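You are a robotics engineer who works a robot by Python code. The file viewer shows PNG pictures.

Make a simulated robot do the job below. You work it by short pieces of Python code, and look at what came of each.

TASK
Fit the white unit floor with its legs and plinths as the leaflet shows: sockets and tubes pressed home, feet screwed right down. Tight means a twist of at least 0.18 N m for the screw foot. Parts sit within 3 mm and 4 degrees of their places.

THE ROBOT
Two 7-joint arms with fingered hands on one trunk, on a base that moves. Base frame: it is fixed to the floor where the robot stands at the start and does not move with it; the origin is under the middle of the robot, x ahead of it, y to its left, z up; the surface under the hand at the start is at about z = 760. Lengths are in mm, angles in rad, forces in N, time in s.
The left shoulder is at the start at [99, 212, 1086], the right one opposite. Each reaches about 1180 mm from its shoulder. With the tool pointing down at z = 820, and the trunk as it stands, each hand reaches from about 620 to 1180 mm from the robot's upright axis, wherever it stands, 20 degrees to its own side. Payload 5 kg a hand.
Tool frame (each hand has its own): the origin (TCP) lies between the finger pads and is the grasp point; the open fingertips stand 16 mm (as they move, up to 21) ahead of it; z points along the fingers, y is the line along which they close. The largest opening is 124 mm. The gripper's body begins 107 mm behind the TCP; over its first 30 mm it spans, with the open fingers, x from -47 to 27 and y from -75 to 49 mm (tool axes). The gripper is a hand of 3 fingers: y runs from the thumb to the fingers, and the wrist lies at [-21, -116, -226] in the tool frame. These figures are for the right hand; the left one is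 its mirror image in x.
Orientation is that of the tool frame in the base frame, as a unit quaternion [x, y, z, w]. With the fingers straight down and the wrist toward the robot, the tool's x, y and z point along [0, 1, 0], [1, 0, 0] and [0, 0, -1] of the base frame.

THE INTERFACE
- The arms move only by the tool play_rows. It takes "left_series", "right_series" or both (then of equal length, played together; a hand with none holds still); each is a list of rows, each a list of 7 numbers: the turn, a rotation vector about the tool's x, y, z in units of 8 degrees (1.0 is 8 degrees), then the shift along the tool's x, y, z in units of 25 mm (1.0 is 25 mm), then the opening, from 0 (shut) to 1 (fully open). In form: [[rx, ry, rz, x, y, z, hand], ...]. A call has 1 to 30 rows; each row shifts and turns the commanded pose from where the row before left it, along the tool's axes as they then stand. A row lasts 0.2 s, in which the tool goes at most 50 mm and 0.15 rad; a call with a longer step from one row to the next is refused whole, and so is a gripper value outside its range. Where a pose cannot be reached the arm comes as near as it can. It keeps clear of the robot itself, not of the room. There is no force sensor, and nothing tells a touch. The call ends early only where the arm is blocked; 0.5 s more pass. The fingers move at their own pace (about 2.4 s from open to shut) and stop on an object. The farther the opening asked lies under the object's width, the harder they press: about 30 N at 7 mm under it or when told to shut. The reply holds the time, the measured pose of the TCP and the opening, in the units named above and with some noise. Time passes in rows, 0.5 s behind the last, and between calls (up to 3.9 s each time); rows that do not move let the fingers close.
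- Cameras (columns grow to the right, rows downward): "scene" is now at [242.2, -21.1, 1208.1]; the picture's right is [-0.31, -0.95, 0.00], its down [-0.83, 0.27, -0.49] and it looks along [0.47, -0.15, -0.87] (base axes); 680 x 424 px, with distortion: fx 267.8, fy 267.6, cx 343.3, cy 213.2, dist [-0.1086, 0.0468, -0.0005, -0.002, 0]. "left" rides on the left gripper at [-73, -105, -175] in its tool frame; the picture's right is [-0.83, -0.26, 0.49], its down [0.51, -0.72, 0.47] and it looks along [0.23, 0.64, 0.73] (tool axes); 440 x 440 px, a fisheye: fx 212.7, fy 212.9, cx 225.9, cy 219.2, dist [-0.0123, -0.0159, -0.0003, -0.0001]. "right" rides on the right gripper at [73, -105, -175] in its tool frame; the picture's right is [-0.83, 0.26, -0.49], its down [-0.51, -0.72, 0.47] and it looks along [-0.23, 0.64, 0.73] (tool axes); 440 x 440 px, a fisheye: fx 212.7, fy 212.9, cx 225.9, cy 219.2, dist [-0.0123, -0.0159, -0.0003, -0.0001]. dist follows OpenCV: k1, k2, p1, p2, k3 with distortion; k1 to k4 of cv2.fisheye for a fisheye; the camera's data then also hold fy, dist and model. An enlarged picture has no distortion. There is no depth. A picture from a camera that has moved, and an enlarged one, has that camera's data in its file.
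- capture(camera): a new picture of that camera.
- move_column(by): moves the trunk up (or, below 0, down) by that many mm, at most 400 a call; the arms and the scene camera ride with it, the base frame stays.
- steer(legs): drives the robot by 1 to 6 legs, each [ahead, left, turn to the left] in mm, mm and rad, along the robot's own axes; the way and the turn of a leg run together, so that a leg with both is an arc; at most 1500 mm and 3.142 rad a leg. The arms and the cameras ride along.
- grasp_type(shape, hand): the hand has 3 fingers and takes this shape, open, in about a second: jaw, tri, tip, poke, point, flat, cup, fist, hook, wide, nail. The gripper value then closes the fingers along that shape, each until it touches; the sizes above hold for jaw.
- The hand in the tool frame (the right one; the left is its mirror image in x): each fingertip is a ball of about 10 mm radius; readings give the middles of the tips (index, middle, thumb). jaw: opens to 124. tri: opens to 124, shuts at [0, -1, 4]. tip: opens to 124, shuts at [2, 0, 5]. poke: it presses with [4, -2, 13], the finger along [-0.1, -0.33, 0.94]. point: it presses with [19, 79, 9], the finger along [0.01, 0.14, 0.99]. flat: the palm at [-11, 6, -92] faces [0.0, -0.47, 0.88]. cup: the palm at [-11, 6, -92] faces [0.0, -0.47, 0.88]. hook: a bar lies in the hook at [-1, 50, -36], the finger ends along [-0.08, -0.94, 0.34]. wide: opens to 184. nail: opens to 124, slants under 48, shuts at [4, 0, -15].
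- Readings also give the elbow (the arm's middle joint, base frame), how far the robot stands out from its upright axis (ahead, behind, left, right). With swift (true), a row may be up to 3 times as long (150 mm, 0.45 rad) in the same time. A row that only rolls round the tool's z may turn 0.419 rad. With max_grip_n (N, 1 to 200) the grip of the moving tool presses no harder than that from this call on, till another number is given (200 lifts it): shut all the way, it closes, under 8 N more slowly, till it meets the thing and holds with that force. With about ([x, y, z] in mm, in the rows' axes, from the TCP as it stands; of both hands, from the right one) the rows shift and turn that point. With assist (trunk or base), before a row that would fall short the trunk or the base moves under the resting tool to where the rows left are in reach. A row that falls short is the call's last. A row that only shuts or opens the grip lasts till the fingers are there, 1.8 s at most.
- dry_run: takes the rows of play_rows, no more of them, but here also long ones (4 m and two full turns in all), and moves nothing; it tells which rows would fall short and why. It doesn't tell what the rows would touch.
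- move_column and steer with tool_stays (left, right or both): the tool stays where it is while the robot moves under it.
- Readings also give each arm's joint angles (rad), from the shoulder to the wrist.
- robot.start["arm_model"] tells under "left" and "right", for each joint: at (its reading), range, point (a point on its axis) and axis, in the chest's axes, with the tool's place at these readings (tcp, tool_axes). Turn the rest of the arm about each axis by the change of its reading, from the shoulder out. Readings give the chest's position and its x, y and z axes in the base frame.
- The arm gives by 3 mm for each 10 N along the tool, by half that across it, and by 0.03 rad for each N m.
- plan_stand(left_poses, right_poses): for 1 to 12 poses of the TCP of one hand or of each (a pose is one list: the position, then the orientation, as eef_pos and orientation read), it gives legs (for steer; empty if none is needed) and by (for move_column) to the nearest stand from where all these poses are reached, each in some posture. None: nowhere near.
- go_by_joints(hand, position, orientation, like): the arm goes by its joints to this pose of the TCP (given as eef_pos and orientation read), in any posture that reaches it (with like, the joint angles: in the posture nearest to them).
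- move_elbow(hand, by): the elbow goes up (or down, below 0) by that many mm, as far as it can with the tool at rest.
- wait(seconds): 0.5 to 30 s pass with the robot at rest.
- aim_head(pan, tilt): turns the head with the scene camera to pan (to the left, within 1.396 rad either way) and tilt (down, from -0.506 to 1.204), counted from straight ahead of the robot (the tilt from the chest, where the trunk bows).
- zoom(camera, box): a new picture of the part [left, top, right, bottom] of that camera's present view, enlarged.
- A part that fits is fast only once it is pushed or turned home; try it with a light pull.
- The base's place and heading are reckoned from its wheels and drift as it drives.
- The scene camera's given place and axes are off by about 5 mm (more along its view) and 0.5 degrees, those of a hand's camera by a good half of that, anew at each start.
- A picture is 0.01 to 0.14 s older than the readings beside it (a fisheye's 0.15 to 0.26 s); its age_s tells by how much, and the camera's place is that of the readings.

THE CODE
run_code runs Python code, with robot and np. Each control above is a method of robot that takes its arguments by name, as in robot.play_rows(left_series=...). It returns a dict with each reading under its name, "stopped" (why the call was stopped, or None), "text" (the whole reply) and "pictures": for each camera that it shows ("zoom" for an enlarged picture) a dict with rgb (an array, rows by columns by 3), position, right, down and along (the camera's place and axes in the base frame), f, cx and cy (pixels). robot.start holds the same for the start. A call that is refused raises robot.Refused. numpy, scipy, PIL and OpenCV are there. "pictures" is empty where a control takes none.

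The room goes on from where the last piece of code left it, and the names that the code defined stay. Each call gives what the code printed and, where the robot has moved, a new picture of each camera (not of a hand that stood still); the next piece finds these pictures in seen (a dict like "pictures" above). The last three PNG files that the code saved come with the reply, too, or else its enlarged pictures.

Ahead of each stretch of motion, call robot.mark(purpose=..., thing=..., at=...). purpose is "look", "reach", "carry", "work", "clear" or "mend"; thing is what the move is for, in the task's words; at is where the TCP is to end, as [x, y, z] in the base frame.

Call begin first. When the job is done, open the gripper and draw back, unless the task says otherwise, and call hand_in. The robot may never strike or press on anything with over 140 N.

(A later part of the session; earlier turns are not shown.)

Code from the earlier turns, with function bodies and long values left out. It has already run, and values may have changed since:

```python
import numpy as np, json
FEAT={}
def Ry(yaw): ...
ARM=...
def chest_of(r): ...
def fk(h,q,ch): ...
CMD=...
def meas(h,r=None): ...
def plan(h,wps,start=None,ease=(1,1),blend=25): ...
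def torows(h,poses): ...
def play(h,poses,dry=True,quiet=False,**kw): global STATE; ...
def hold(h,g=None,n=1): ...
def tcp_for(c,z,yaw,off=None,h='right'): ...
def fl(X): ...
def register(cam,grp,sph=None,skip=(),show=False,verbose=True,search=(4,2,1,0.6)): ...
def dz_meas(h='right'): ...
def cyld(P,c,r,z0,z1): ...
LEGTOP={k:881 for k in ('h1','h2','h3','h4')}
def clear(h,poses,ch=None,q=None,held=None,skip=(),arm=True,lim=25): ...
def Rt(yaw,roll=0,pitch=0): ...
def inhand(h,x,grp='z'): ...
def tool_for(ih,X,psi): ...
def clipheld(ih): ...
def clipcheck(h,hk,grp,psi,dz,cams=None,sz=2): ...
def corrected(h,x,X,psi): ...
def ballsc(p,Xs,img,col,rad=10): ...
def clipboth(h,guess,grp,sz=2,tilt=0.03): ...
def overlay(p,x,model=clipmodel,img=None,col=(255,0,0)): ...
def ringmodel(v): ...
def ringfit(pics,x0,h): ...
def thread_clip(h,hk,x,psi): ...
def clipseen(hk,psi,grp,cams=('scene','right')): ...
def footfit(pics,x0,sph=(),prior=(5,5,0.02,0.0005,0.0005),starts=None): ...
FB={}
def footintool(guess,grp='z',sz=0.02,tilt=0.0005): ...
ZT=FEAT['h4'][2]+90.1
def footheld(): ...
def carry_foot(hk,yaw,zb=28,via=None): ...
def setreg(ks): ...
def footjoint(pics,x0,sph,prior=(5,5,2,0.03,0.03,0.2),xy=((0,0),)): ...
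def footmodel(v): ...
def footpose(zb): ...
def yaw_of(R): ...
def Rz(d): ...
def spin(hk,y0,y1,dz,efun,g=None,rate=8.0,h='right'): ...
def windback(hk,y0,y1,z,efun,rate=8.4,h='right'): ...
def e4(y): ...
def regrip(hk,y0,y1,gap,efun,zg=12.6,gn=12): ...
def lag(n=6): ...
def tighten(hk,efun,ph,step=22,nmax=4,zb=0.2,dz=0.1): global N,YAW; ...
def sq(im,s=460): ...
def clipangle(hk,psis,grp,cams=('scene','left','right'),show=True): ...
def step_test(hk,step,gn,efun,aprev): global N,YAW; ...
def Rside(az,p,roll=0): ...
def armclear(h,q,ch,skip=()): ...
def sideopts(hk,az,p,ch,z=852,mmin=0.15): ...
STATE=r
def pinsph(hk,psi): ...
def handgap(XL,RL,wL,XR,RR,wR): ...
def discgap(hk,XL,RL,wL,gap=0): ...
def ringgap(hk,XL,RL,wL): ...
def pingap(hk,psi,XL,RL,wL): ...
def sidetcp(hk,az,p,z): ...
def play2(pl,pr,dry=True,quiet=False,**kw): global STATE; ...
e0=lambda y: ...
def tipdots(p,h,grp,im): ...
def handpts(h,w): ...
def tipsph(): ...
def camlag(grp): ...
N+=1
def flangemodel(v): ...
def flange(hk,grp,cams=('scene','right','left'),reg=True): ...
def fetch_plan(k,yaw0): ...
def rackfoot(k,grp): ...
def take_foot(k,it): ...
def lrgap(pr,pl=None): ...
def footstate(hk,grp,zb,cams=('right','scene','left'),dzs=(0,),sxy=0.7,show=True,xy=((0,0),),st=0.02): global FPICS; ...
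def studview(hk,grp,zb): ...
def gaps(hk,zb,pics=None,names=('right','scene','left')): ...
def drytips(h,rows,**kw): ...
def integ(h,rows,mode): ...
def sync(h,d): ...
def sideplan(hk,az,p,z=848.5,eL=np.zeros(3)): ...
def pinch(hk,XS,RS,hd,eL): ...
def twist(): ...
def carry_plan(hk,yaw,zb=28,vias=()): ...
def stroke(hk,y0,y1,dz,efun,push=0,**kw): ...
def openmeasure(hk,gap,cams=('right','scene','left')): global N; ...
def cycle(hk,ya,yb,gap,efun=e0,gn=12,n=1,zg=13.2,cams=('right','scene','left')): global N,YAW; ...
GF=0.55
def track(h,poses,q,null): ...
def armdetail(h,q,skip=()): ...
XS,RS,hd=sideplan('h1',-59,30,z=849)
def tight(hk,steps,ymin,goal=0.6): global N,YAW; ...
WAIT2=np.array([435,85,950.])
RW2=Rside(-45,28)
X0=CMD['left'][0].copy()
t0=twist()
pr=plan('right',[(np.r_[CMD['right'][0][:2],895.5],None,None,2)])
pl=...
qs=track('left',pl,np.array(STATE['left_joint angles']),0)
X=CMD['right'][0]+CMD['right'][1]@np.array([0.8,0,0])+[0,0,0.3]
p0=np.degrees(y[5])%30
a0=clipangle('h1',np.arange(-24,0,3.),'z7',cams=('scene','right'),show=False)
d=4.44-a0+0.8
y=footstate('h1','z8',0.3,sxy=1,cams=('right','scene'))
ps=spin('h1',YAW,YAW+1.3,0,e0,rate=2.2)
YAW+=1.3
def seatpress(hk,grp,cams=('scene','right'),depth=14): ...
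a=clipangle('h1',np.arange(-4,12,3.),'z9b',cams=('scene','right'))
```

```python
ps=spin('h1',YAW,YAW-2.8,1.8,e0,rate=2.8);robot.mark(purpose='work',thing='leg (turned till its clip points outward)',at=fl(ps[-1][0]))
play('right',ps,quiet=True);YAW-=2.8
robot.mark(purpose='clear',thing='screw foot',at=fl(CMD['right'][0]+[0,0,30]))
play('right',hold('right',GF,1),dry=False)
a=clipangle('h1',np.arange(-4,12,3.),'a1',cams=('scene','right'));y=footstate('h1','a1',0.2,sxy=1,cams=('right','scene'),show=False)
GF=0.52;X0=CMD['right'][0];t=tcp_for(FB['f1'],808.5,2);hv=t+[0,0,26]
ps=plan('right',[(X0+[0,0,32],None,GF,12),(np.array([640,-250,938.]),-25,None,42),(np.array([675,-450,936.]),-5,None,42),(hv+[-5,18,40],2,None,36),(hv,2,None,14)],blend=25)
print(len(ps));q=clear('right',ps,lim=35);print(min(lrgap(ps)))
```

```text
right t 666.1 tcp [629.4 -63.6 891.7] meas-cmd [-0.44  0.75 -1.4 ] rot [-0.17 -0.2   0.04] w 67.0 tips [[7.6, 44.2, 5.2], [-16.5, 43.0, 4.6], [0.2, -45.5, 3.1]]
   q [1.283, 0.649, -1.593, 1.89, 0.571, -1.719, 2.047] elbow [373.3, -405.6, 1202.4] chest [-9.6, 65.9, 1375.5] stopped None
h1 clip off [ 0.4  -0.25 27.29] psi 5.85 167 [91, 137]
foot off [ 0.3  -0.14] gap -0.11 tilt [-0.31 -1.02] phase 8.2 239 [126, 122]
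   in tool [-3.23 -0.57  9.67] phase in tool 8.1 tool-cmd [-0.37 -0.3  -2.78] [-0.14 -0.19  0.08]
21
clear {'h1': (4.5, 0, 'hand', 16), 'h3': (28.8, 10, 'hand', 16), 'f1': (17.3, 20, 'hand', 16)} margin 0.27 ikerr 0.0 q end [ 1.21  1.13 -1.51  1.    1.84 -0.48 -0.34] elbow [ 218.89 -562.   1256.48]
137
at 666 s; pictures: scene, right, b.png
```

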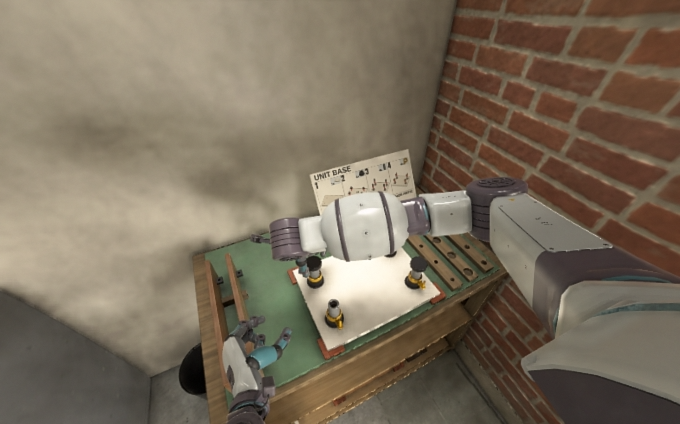

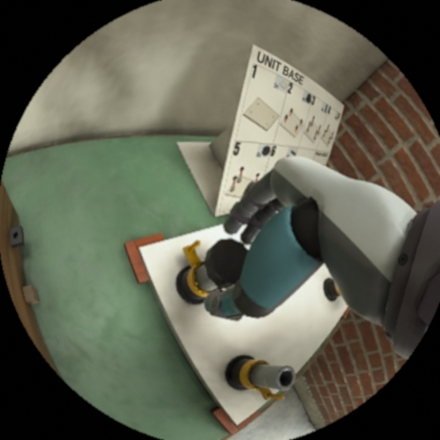

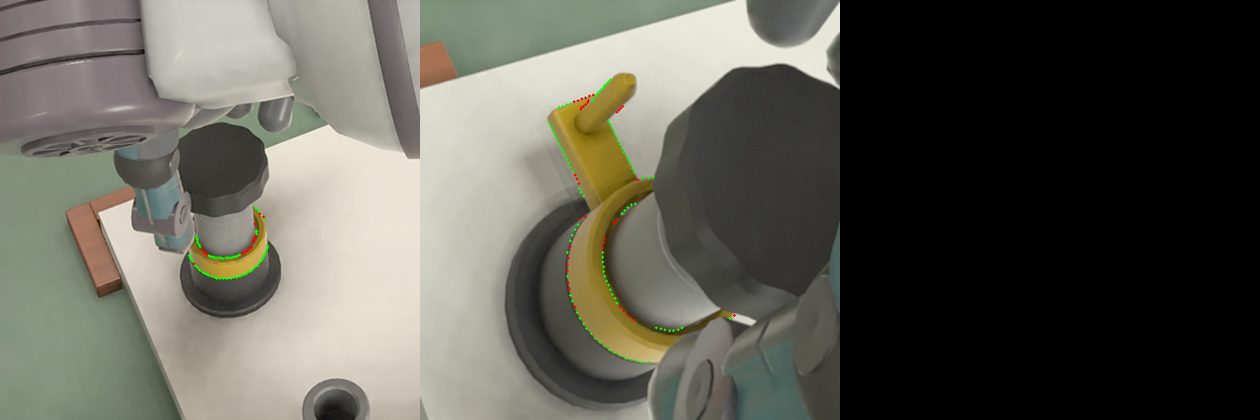

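```python
sync('right',[-0.3,0,-1.2])
robot.mark(purpose='reach',thing='screw foot',at=fl(t))
play('right',ps+ps[-1:]*2);YAW=2
it=rackfoot('f1','a2')
ch=chest_of(STATE)
for y0 in (200,215,230):
    pp,tt=carry_plan('h2',y0,vias=[(660,-520,950,30),(575,-350,955,95),(500,-170,948,y0-50)])
    qs=track('right',pp,np.array(STATE['right_joint angles']),0)
    keep=list(CMD['right']);CMD['right']=[tcp_for(FEAT['h2'],905,y0),Ry(y0),0];ss=spin('h2',y0,y0-248,0,e0,rate=8.56);CMD['right']=keep
    q2=track('right',ss,qs[-1],0);lo,hi=ARM['right']['lo'],ARM['right']['hi']
    print(y0,len(pp),qs[-1],'margins',[round(float(np.minimum(q-lo,hi-q).min()),2) for q in q2[::3]+q2[-1:]],q2[-1],min(lrgap(ss)))
```

```text
right t 670.7 tcp [ 719.6 -625.3  836.4] meas-cmd [-0.96  1.55  1.9 ] rot [-0.08 -0.08 -0.06] w 63.8 tips [[8.2, 42.4, 4.6], [-15.7, 42.0, 4.7], [-0.1, -43.0, 2.8]]
   q [1.236, 1.134, -1.56, 1.012, 1.857, -0.464, -0.342] elbow [217.5, -562.5, 1262.7] chest [-9.0, 66.8, 1374.5] stopped None
foot [ 0.98 -0.63  0.52] 118 in tool [-2.17  0.63 41.92] tool-cmd [-0.64 -1.38  1.93]
200 36 [ 1.42  0.66 -1.66  1.82  1.75 -1.8  -2.28] margins [0.24, 0.41, 0.63, 0.6, 0.49, 0.37, 0.26, 0.19, 0.18, 0.09, 0.0] [ 0.87  0.71 -1.26  2.24  0.33 -2.01  2.02] 64
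215 38 [ 1.43  0.63 -1.69  1.85  1.66 -1.88 -2.46] margins [0.16, 0.3, 0.49, 0.65, 0.56, 0.44, 0.32, 0.23, 0.18, 0.2, 0.11] [ 0.82  0.77 -1.22  2.29  0.25 -1.9   1.77] 70
230 40 [ 1.45  0.61 -1.73  1.9   1.55 -1.93 -2.65] margins [0.1, 0.2, 0.36, 0.57, 0.62, 0.51, 0.39, 0.28, 0.2, 0.18, 0.19] [ 0.82  0.85 -1.24  2.32  0.25 -1.69  1.58] 70
at 671 s; pictures: scene, right, a.png
```

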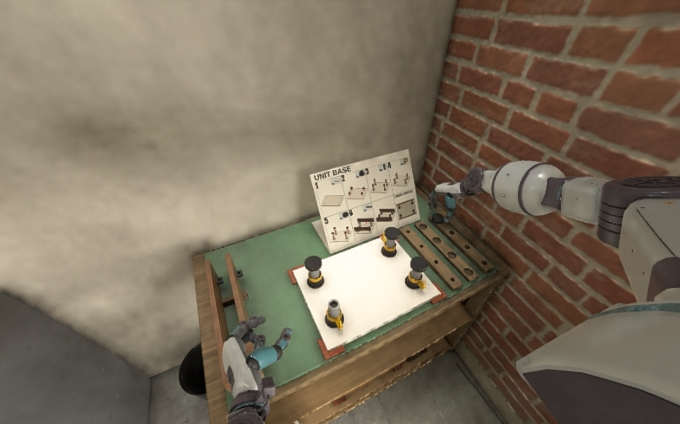

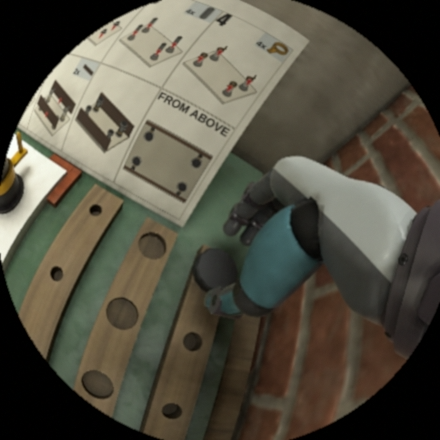

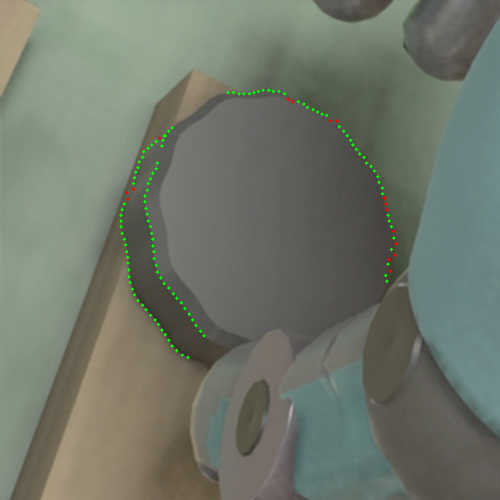

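```python
take_foot('f1',it)
ps,t=carry_plan('h2',222,vias=[(660,-520,950,28),(575,-350,957,95),(500,-170,950,170)]);print(len(ps));clear('right',ps,held=footheld(),lim=35);print(min(lrgap(ps)))
robot.mark(purpose='carry',thing='screw foot',at=fl(t-[0,0,14]))
play('right',ps+ps[-1:]*2);YAW=222
y1=studview('h2','a3',28)
y=footstate('h2','a3',27.5,sxy=3,st=0.03,dzs=(0,-1.5,1.5),xy=((0,0),(1.5,0),(-1.5,0),(0,1.5),(0,-1.5)))
register('right','a3');register('left','a3')
```

```text
right t 673.8 tcp [ 721.4 -625.1  807.1] meas-cmd [-0.66  0.87 -0.08] rot [-0.16  0.16 -0.06] w 41.0 tips [[9.0, 29.0, 5.4], [-15.9, 30.1, 3.2], [-0.3, -34.2, 3.6]]
   q [1.204, 1.093, -1.567, 0.951, 1.927, -0.44, -0.412] elbow [231.4, -554.5, 1247.5] chest [-9.1, 67.0, 1374.6] stopped None
39
clear {'table': (3.0, 0, 'held', 37), 'h2': (6.8, 38, 'held', 37)} margin 0.14 ikerr 0.0 q end [ 1.53  0.6  -1.81  1.87  1.66 -1.83 -2.55] elbow [ 414.66 -387.83 1282.3 ]
121
right t 682.6 tcp [477.8 -80.8 923. ] meas-cmd [-0.57 -0.05 -0.75] rot [-0.15 -0.06 -0.01] w 39.7 tips [[9.0, 29.0, 5.4], [-13.9, 29.9, 4.6], [-1.1, -34.4, 2.8]]
   q [1.606, 0.581, -1.918, 1.871, 1.703, -1.752, -2.56] elbow [421.2, -381.0, 1313.0] chest [-9.3, 66.7, 1374.9] stopped None
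off [-1.66 -0.36] gap 26.4 tilt [-1.21 -0.23] 83 in tool [-4.09 -0.53 14.59] stud end [-1.59 -0.72] tool-cmd [-0.63 -0.89 -1.99]
foot off [-1.02  0.57] gap 26.42 tilt [ 0.85 -1.61] phase 2.1 226 [78, 113, 82]
   in tool [-4.39 -1.71 14.69] phase in tool 10.0 tool-cmd [-0.69 -0.99 -1.89] [-0.05  0.01  0.11]
reg right [-1.41  0.4   0.13] [ 0.09 -0.03  0.02] n 144 inl 0.97 {1: (25, -0.0), 2: (74, 0.02), 3: (45, 0.0)}
reg left [-0.3  -0.08  0.31] [ 0.04 -0.05 -0.13] n 88 inl 0.98 {0: (68, 0.01), 1: (1, -0.07), 2: (10, 0.09), 22: (9, 0.01)}
at 683 s; pictures: scene, right, b.png, a.png
```

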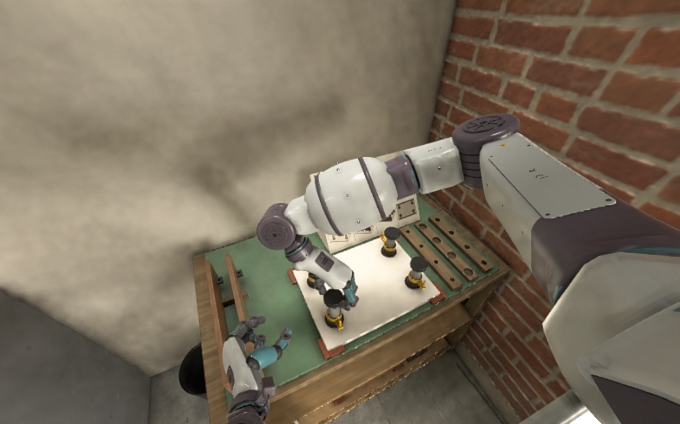

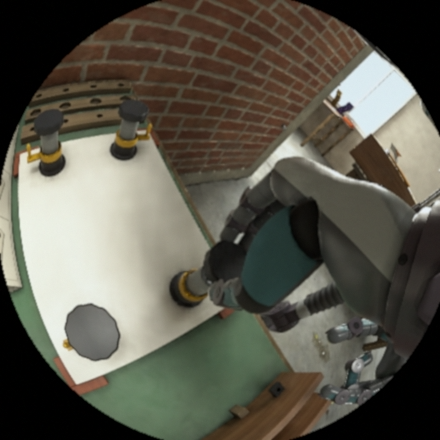

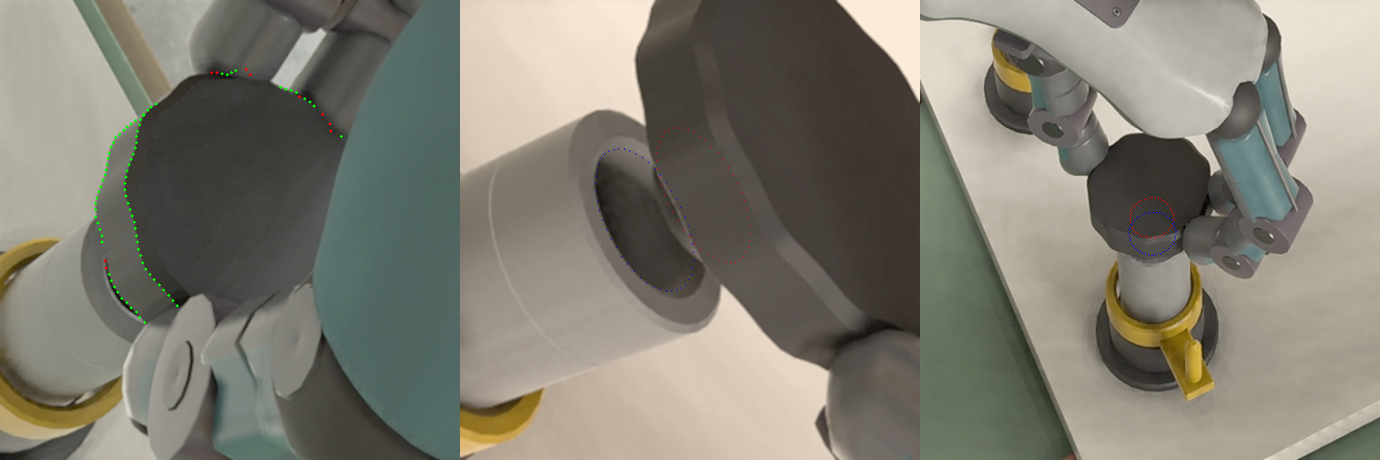

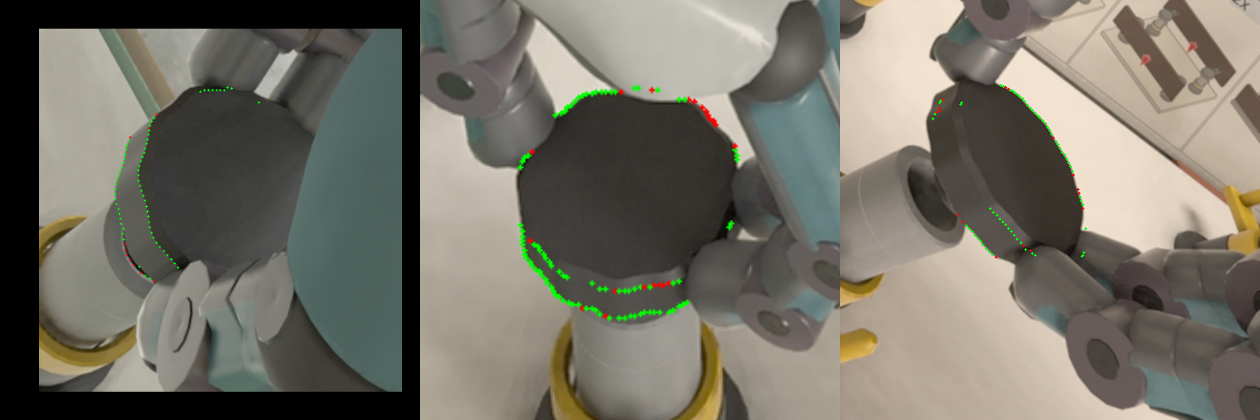

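```python
X=CMD['right'][0]+[1.0,-0.1,-15.4]
ps=plan('right',[(X+[0,0,7],None,None,4),(X,None,None,2.5)],blend=0.1)
robot.mark(purpose='work',thing='screw foot',at=fl(X))
play('right',ps+ps[-1:]*2)
y=footstate('h2','a4',14.2,sxy=1.5,st=0.03,dzs=(0,-1,1.5,3),xy=((0,0),(1,0),(-1,0)))
a=clipangle('h2',184.4+np.arange(-6,7,3.),'a4')
```

```text
right t 684.3 tcp [478.7 -80.9 909.6] meas-cmd [-0.67 -0.05  1.25] rot [-0.15 -0.06 -0.01] w 40.0 tips [[9.0, 29.0, 5.4], [-13.9, 29.9, 4.6], [-0.1, -34.1, 3.6]]
   q [1.585, 0.576, -1.922, 1.852, 1.686, -1.742, -2.569] elbow [426.4, -378.1, 1302.5] chest [-10.7, 66.7, 1375.5] stopped None
foot off [-0.38  0.57] gap 15.51 tilt [-0.89 -0.34] phase 1.7 240 [35, 116, 152]
   in tool [-4.87 -0.98 13.1 ] phase in tool 10.4 tool-cmd [-0.18 -0.76  1.02] [-0.04  0.02  0.09]
h2 clip off [ 0.94  0.5  28.22] psi 184.56 317 [147, 164, 87]
at 684 s; pictures: scene, right, a.png, b.png
```

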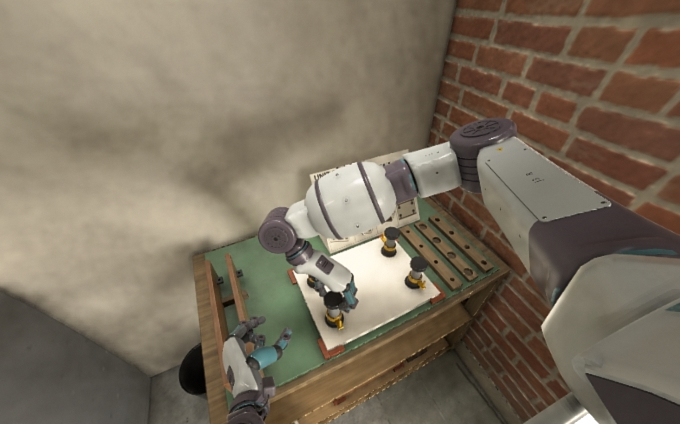

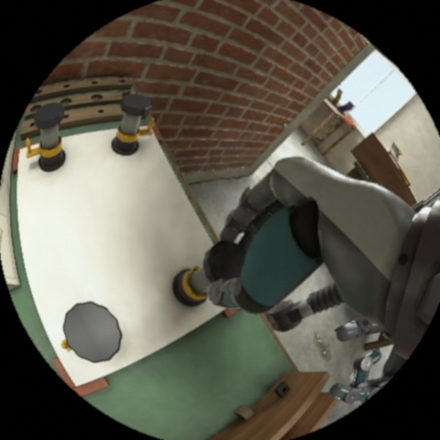

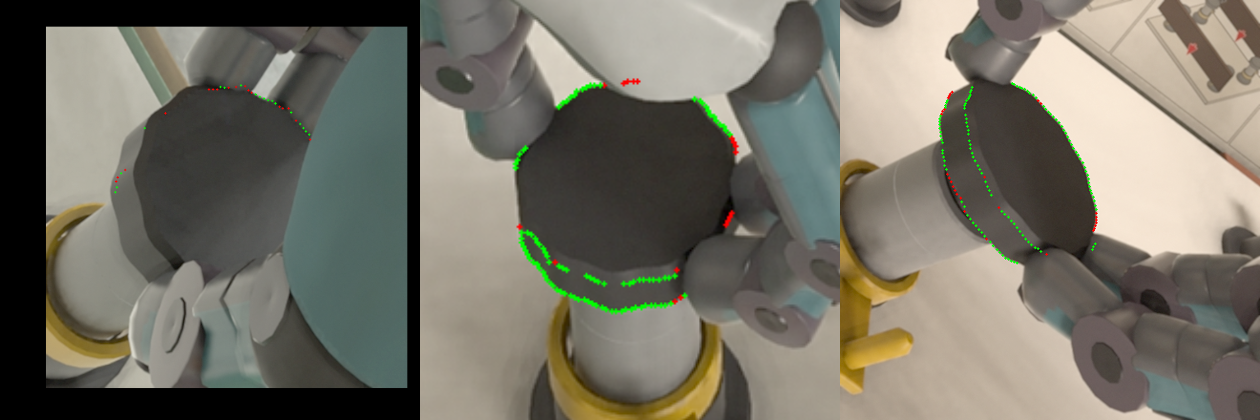

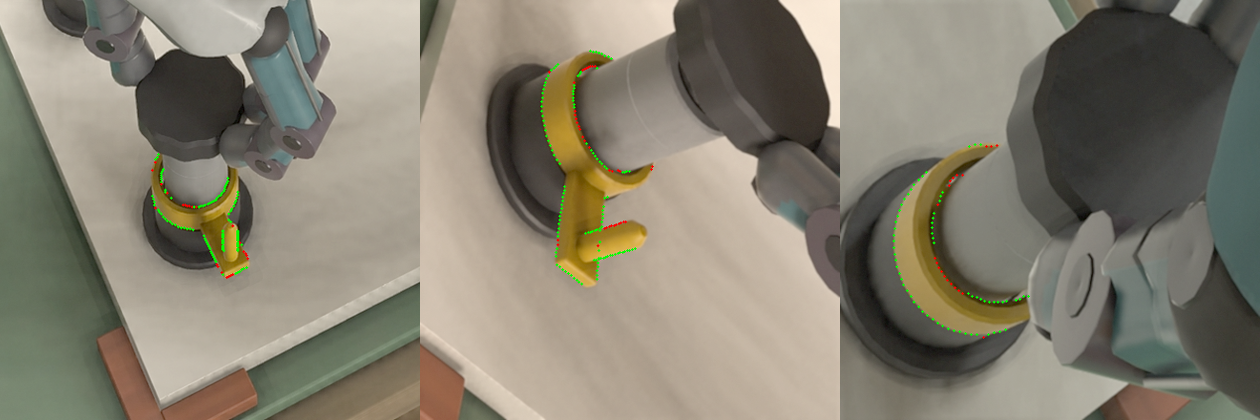

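```python
GF=0.55
stroke('h2',222,-26,2.2,e0,push=1.2);YAW=-26
g,off=openmeasure('h2',11.8)
```

```text
right t 690.7 tcp [478.6 -73.4 907.2] meas-cmd [-0.27  1.25  2.25] rot [-0.04 -0.16  0.42] w 39.8 tips [[9.0, 29.0, 5.4], [-15.2, 30.1, 5.3], [-0.1, -34.1, 3.6]]
   q [1.023, 0.841, -1.456, 2.307, 0.326, -1.759, 1.827] elbow [278.2, -477.5, 1150.7] chest [-10.3, 66.8, 1375.5] stopped None
foot off [0.55 0.16] gap 12.00 tilt [-0.56 -1.11] phase 24.0 160 [123, 9, 48]
   in tool [-3.58  0.72 10.63] phase in tool 10.5 tool-cmd [-0.41  0.47 -1.58] [-0.23 -0.05  0.48]
   meas-cmd [-1.47  1.65 -2.05] sync [-0.75  0.85 -0.87]
at 692 s; pictures: scene, right, a.png
```

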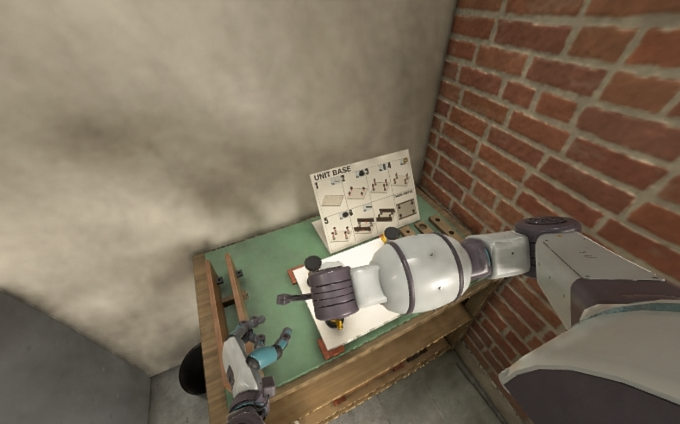

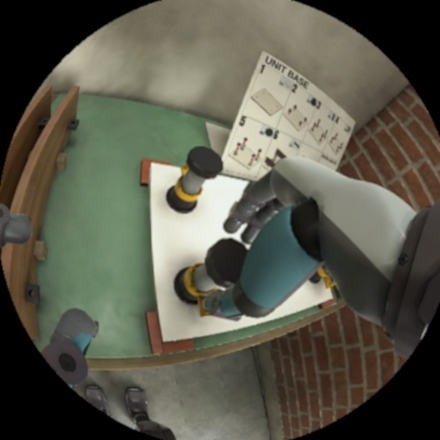

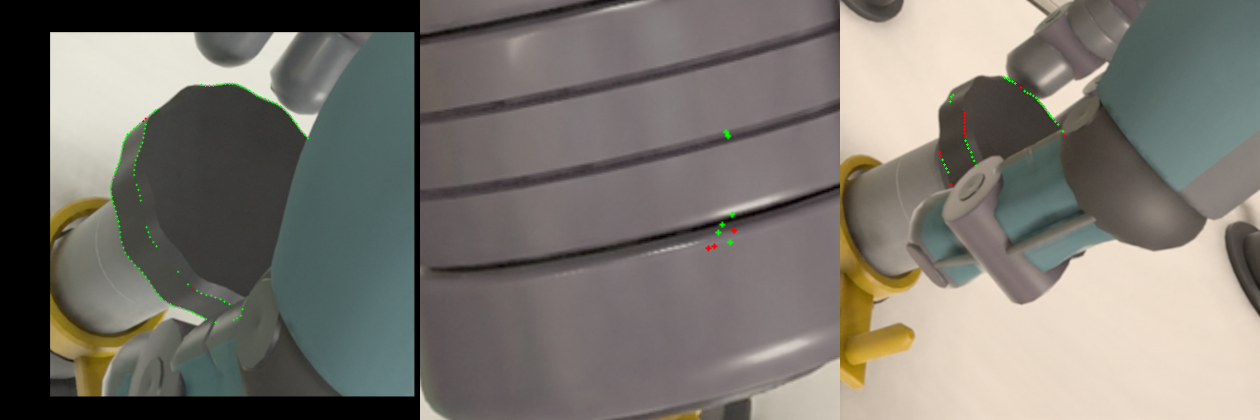

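```python
gap=cycle('h2',222,-26,11.8,n=2,zg=14.5,cams=('right','left'));print(gap)
a=clipangle('h2',184.4+np.arange(-12,7,3.),'s%d'%(N-1),cams=('right','left'));o=flange('h2','s%d'%(N-1),cams=('right','left'),reg=False)
```

```text
t 707.1 meas-cmd at grip [ 0.93 -1.25 -0.55] dz 0.6 tips [[8.3, 28.6, 5.6], [-16.1, 29.1, 5.5], [-0.4, -35.4, 3.0]] [[9.5, 28.5, 4.1], [-16.1, 29.1, 5.5], [-0.4, -35.4, 3.0]]
foot off [-0.4  -1.17] gap 10.74 tilt [ 0.42 -0.62] phase 17.4 185 [116, 78]
   in tool [-2.91 -3.04  9.5 ] phase in tool 16.8 tool-cmd [ 1.47 -2.14 -0.77] [-0.2   0.02  0.27]
   meas-cmd [ 1.25 -1.49 -0.06] sync [ 1.09 -1.45 -0.2 ]
predicted 9.51 seen 10.74
t 723.8 meas-cmd at grip [ 0.13 -0.85 -0.36] dz 1.0 tips [[7.8, 30.8, 4.0], [-15.8, 31.2, 5.2], [0.9, -33.7, 3.1]] [[8.2, 30.8, 3.6], [-16.1, 29.7, 5.2], [0.9, -33.7, 3.1]]
foot off [ 1.58 -0.78] gap 6.90 tilt [-0.23 -1.15] phase 10.6 158 [127, 50]
   in tool [-3.02 -1.19 10.37] phase in tool 23.7 tool-cmd [ 1.86 -0.85 -1.46] [-0.14  0.11  0.31]
   meas-cmd [ 2.05 -0.99 -1.36] sync [ 1.56 -0.74 -0.68]
predicted 7.21 seen 6.90
unexpected
7.212361111111111
h2 clip off [ 1.19  0.62 28.03] psi 179.34 128 [84, 102]
h2 flange z [('right', np.float64(1.6), np.int64(47)), ('left', np.float64(3.67), np.int64(7))]
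at 725 s; pictures: scene, right, a.png, b.png
```

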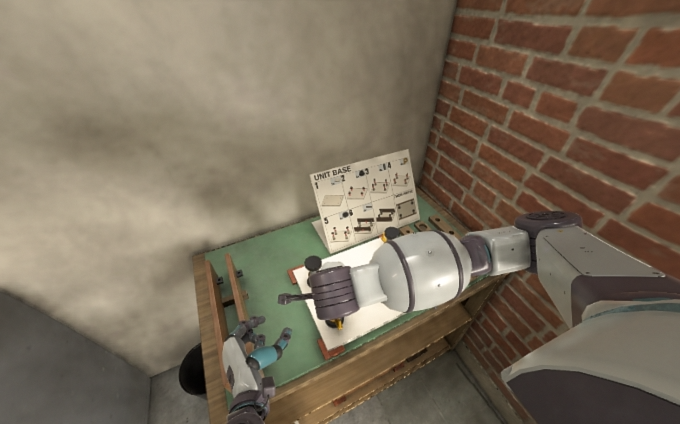

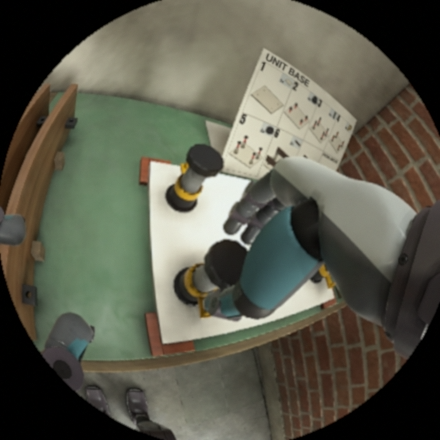

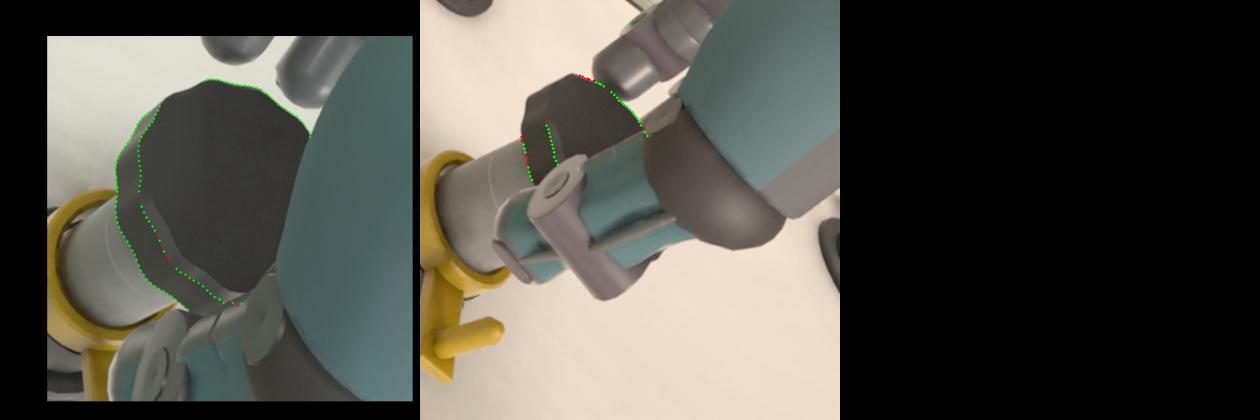

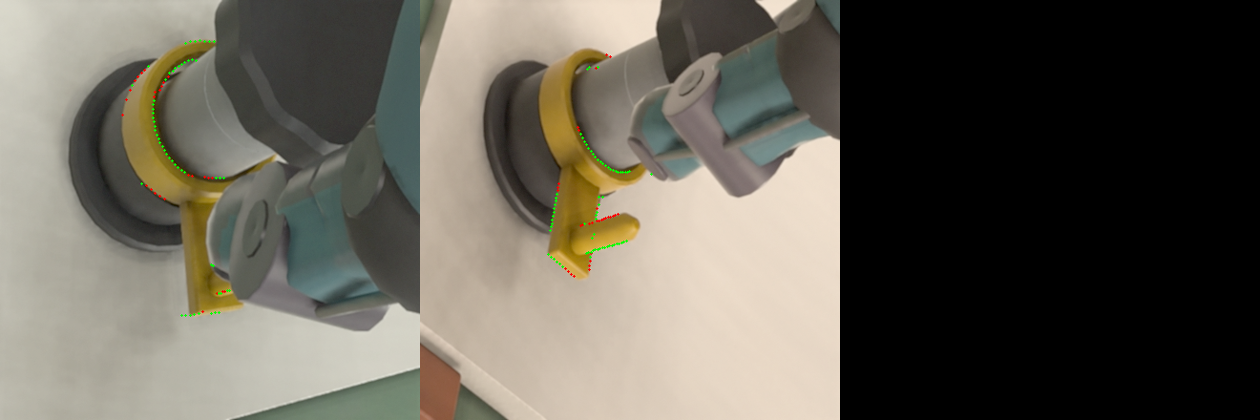

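```python
def cycle(hk,ya,yb,gap,gn=18,n=1,zg=14.5,cams=('right','scene','left'),push=5.0,ff=(0,0,0)):
    global YAW,N
    ff=np.array(ff,float)
    for k in range(n):
        ps=windback(hk,YAW,ya,ZT+gap+zg,e0,rate=8.56)
        robot.mark(purpose='reach',thing='screw foot (new grip for the next turn)',at=fl(ps[-1][0]))
        play('right',ps,quiet=True);dm=meas('right')[0]-CMD['right'][0];X=CMD['right'][0].copy();sync('right',0.6*dm*[1,1,0])
        play('right',[(X,CMD['right'][1],0.0)]*5,dry=False,quiet=True,max_grip_n=gn);t0=STATE['right_fingertips']
        dz=3.35*(ya-yb-1.5)/360
        ps=spin(hk,ya,yb,dz,e0,rate=8.56);m=len(ps);ps=[(X-[0,0,push*min(1,(i+1)/3)]-ff*(i+1)/m,R,g) for i,(X,R,g) in enumerate(ps)]
        robot.mark(purpose='work',thing='screw foot',at=fl(ps[-1][0]));play('right',ps,quiet=True);sync('right',ff);YAW=yb;gap-=dz
        print('t %.1f'%STATE['clock'],'meas-cmd at grip',dm,'dz',round(dz_meas(),1),'tips',t0,STATE['right_fingertips'])
        g,off=openmeasure(hk,gap,cams);print('predicted %.2f seen %.2f'%(gap,g));flange(hk,'s%d'%(N-1),cams=('right',),reg=False)
        if abs(gap-g)>1.6 or np.linalg.norm(off[:2])>2.2: print('unexpected');return gap
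    return gap
gap=cycle('h2',222,-26,7.15,n=2,zg=15.0,cams=('right','left'),ff=(0.8,-0.3,0));print(gap)
a=clipangle('h2',184.4+np.arange(-18,4,3.),'s%d'%(N-1),cams=('right','left'))
```

```text
t 740.0 meas-cmd at grip [0.23 0.75 0.1 ] dz 6.0 tips [[9.4, 28.3, 4.9], [-15.9, 29.2, 4.5], [0.3, -36.8, 3.1]] [[7.9, 28.1, 4.1], [-16.0, 28.1, 5.4], [0.3, -36.8, 3.1]]
foot off [-0.45  0.44] gap 5.65 tilt [-0.16 -0.65] phase 3.2 157 [136, 29]
   in tool [-1.81  0.73  8.15] phase in tool 1.2 tool-cmd [-2.44  0.09 -1.06] [-0.03  0.09  0.44]
   meas-cmd [-2.05  0.61 -0.51] sync [-1.8   0.28 -0.38]
predicted 4.86 seen 5.65
h2 flange z [('right', np.float64(1.0), np.int64(42))]
t 756.4 meas-cmd at grip [ 1.23 -0.45 -0.01] dz 3.1 tips [[8.0, 30.2, 5.1], [-15.5, 29.7, 5.4], [0.0, -34.0, 3.2]] [[8.0, 30.2, 5.1], [-15.5, 29.7, 5.4], [1.1, -33.1, 3.8]]
foot off [0.54 0.03] gap 2.35 tilt [-0.01 -1.05] phase 24.6 154 [135, 35]
   in tool [-1.14  0.69 10.46] phase in tool 9.4 tool-cmd [-1.69 -0.94  0.25] [-0.06  0.07  0.03]
   meas-cmd [-2.75 -1.29 -0.21] sync [-1.78 -0.89  0.01]
predicted 2.56 seen 2.35
h2 flange z [('right', np.float64(0.93), np.int64(45))]
2.562361111111111
h2 clip off [ 0.85  0.69 27.84] psi 177.59 130 [83, 115]
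at 758 s; pictures: scene, right, a.png, b.png
```

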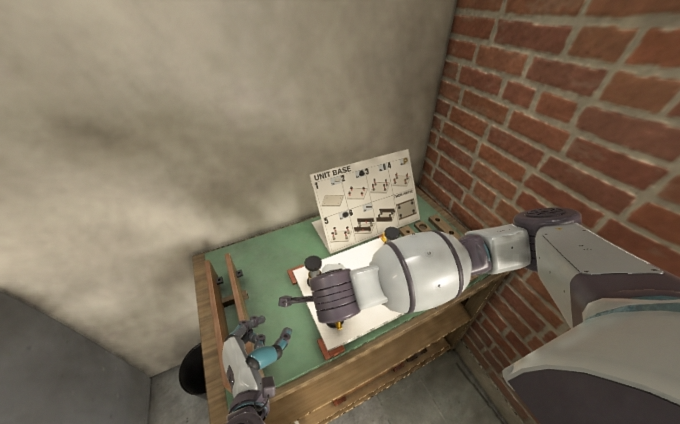

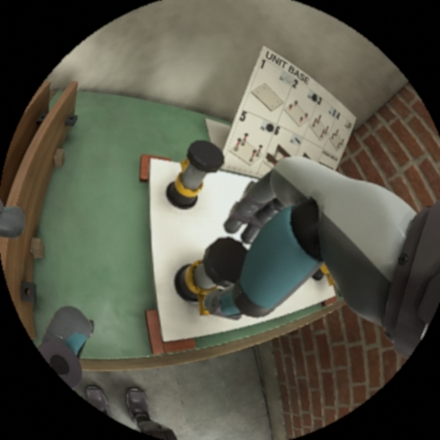

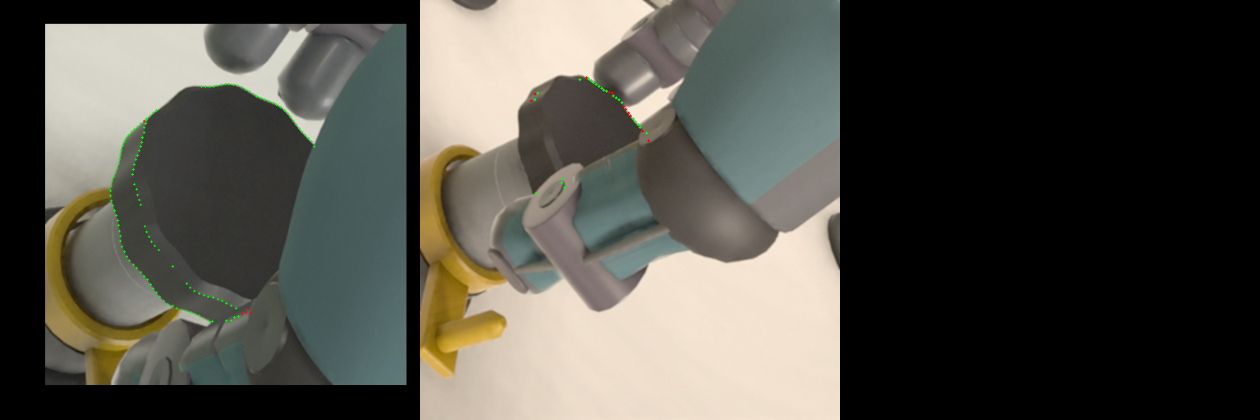

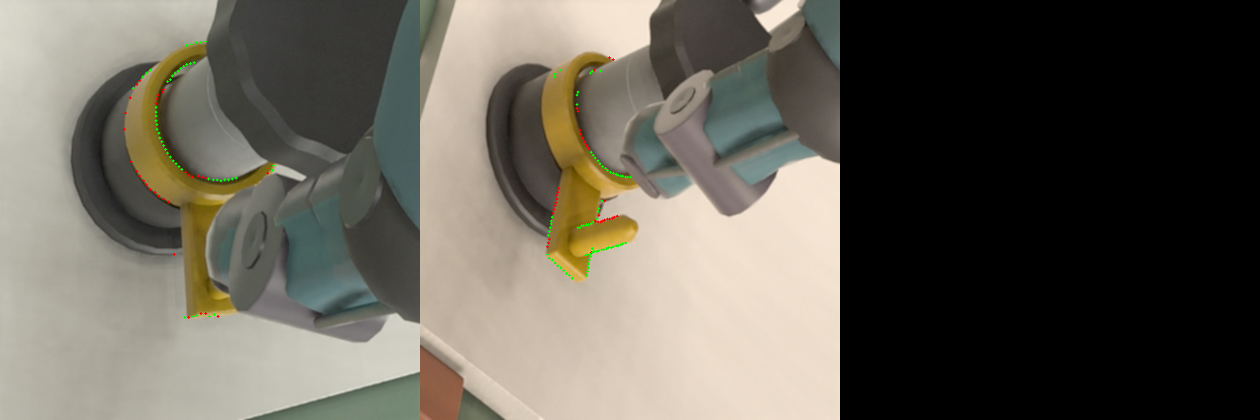

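```python
ch=chest_of(STATE);qL=np.array(STATE['left_joint angles']);lo,hi=ARM['left']['lo'],ARM['left']['hi']
def h2path(az,p,z=850):
    XS,RS,hd=sideplan('h2',az,p,z=z);X=XS-2*hd;zt=RS[:,2];hov=X-80*zt+[0,0,4]
    return XS,RS,hd,hov,plan('left',[(hov,RS,0.38,9)]),plan('left',[(X-30*zt+[0,0,2],None,None,12),(X,None,None,8)],start=(hov,RS,0.38),blend=10)
for az,p in [(-36,28),(-30,28),(-24,28),(-18,28),(-30,24),(-24,24)]:
    XS,RS,hd,hov,p1,p2=h2path(az,p);qs=track('left',p1+p2,qL,0);q=qs[-1]
    print(az,p,'pin path',min(round(pingap('h2',177.6,X,R,47),1) for X,R,g in p1+p2),'pin closed',[round(pingap('h2',a_,p2[-1][0],RS,24),1) for a_ in (177.6,168,158)],'hands',[round(handgap(XS,RS,47,tcp_for(FEAT['h2'],893,yy),Ry(yy),42)[0]) for yy in range(60,-31,-15)],'margin %.2f'%min(np.minimum(x-lo,hi-x).min() for x in qs),q,fk('left',q,ch)[2][3].round(),armdetail('left',q,('h2',)))
XS,RS,hd,hov,p1,p2=h2path(-27,27)
print(len(p1),len(p2));clear('left',p1+p2,arm=False,lim=50,skip=('h2',));print([armdetail('left',q,('h2',)) for q in track('left',p1+p2,qL,0)[::3]])
print(robot.dry_run(left_series=torows('left',p1+p2))['text'])
```

```text
-36 28 pin path 5.0 pin closed [np.float64(1.7), np.float64(7.6), np.float64(8.8)] hands [3, 5, 9, 11, 15, 16, 13] margin 0.14 [ 0.5   0.31 -1.43  1.92 -0.8  -1.58  2.74] [175. 393. 935.] {}
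-30 28 pin path 8.3 pin closed [np.float64(5.3), np.float64(11.4), np.float64(4.7)] hands [3, 7, 9, 12, 17, 15, 12] margin 0.14 [ 0.48  0.25 -1.42  1.88 -0.83 -1.67  2.76] [167. 367. 927.] {}
-24 28 pin path 12.0 pin closed [np.float64(9.1), np.float64(7.4), np.float64(0.7)] hands [4, 8, 10, 14, 17, 13, 11] margin 0.14 [ 0.46  0.2  -1.39  1.84 -0.86 -1.75  2.77] [160. 340. 920.] {}
-18 28 pin path 9.9 pin closed [np.float64(9.9), np.float64(3.3), np.float64(-2.8)] hands [6, 9, 12, 16, 15, 12, 11] margin 0.06 [ 0.44  0.14 -1.37  1.79 -0.9  -1.83  2.79] [153. 312. 915.] {}
-30 24 pin path 7.0 pin closed [np.float64(4.2), np.float64(10.5), np.float64(3.9)] hands [5, 8, 11, 13, 18, 18, 15] margin 0.14 [ 0.47  0.26 -1.42  1.86 -0.89 -1.63  2.82] [162. 370. 925.] {}
-24 24 pin path 10.8 pin closed [np.float64(8.1), np.float64(6.7), np.float64(-0.2)] hands [6, 9, 11, 15, 20, 16, 14] margin 0.14 [ 0.45  0.2  -1.4   1.82 -0.92 -1.72  2.84] [155. 342. 918.] {}
17 10
clear {} margin 9.00 ikerr 0.0 q end [ 0.54  0.79 -1.42  2.39 -0.68 -1.44  2.71] elbow [ 152.13  596.69 1040.02]
[{}, {}, {}, {}, {}, {}, {}, {}, {}]
every row is in reach
left fingertips at the last pose, as now bent (base frame): [[492.0, -46.0, 850.0], [419.0, -54.0, 867.0], [458.0, -109.0, 850.0]]
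at 758 s; pictures: scene
```

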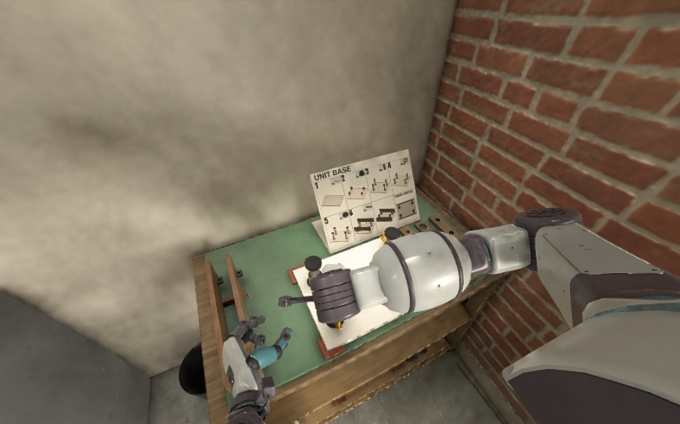

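```python
XS,RS,hd,hov,p1,p2=h2path(-27,26)
ps=windback('h2',YAW,212,ZT+2.45+14.8,e0,rate=8.56)
robot.mark(purpose='reach',thing='screw foot (new grip for the next turn)',at=fl(ps[-1][0]))
play('right',ps);YAW=212;dm=meas('right')[0]-CMD['right'][0];X=CMD['right'][0].copy();sync('right',0.5*dm*[1,1,0])
play('right',[(X,CMD['right'][1],0.0)]*5,dry=False,max_grip_n=16)
y=footstate('h2','b0',2.4,sxy=1.5,dzs=(0,1),show=False);o=flange('h2','b0',reg=False)
pr=spin('h2',212,40,1.6,e0,rate=8.4);pr=[(X-[0,0,4*min(1,(i+1)/3)],R,g) for i,(X,R,g) in enumerate(pr)]
pl=hold('left',None,len(pr)-len(p1))+p1;print(lrgap(pr,pl))
assert min(lrgap(pr,pl))>8
robot.mark(purpose='work',thing='screw foot (the left hand comes to hold the tube)',at=fl(pr[-1][0]))
play2(pl,pr+pr[-1:]*2);YAW=40
y=footstate('h2','b1',0.9,sxy=1,dzs=(0,1));a=clipangle('h2',np.arange(150,186,3.),'b1')
o=camlag('b1');register('left','b1');register('right','b1')
```

```text
right t 764.2 tcp [477.7 -80.4 897.9] meas-cmd [-0.16  0.54 -0.1 ] rot [-0.19  0.37  0.1 ] w 68.1 tips [[8.0, 43.5, 4.7], [-16.6, 43.6, 5.3], [0.2, -45.2, 3.6]]
   q [1.644, 0.56, -2.019, 1.81, 1.801, -1.618, -2.48] elbow [433.5, -371.6, 1323.5] chest [-8.2, 68.6, 1375.0] stopped None
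right t 766.5 tcp [478.1 -80.4 897.8] meas-cmd [ 0.24  0.54 -0.2 ] rot [-0.25  0.27  0.  ] w 43.9 tips [[9.1, 29.6, 4.4], [-15.1, 30.4, 5.3], [0.8, -35.4, 2.9]]
   q [1.644, 0.56, -2.019, 1.81, 1.801, -1.618, -2.478] elbow [430.3, -371.9, 1324.6] chest [-8.1, 68.6, 1375.1] stopped None
foot off [0.15 0.19] gap 2.00 tilt [ 0.84 -1.54] phase 24.3 211 [79, 94, 65]
   in tool [-4.22 -1.38 14.36] phase in tool 7.8 tool-cmd [ 0.47 -1.02 -0.88] [-0.28  0.33  0.1 ]
h2 flange z [('scene', np.float64(1.01), np.int64(35)), ('right', np.float64(0.19), np.int64(9)), ('left', np.float64(5.07), np.int64(9))]
[111, 106, 102, 98, 91, 81, 68, 56, 47, 41, 38, 31, 29, 32, 37, 41, 41, 42, 45, 46, 38, 34]
left t 771.4 tcp [408.1 -40.9 891.3] meas-cmd [-0.28  2.03  0.7 ] rot [-0.05 -0.06 -0.46] w 45.1 tips [[0.2, 33.0, 4.8], [11.6, -5.5, -56.5], [0.7, -35.2, 3.5]]
   q [0.25, 0.284, -1.307, 2.049, -1.052, -1.649, 2.648] elbow [65.8, 380.7, 908.3] chest [-8.8, 68.9, 1374.9] stopped None
right t 771.4 tcp [475.7 -74.  896.5] meas-cmd [-0.09  1.04  4.1 ] rot [ 0.1  -0.05  0.35] w 42.8 tips [[9.1, 28.5, 5.3], [-15.9, 30.0, 4.3], [1.0, -34.8, 4.2]]
   q [1.351, 1.084, -1.801, 2.243, 0.578, -0.75, 0.831] elbow [245.7, -552.2, 1270.6] chest [-8.8, 68.9, 1374.9] stopped None
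foot off [-0.35  0.34] gap 1.87 tilt [ 0.18 -1.05] phase 2.8 270 [74, 122, 101]
   in tool [-3.11 -1.61 10.72] phase in tool 7.6 tool-cmd [0.08 0.87 0.94] [ 0.04 -0.09  0.42]
h2 clip off [ 0.83  0.53 28.35] psi 179.59 283 [138, 42, 140]
  left cam: true-cmd [ 0.46  0.14 -0.23] rot [-0.06 -0.14 -0.41]
  right cam: true-cmd [0.09 0.86 0.97] rot [ 0.05 -0.09  0.41]
reg left [1.36 1.89 1.65] [-0.03  0.01 -0.03] n 149 inl 0.91 {0: (53, 0.0), 2: (22, 0.36), 3: (40, 0.01), 22: (34, -0.07)}
reg right [-0.74  1.32 -0.12] [ 0.03 -0.06 -0.01] n 137 inl 0.99 {0: (33, 0.0), 2: (27, 0.04), 3: (39, 0.04), 22: (38, -0.02)}
at 771 s; pictures: scene, right, left, a.png, b.png
```

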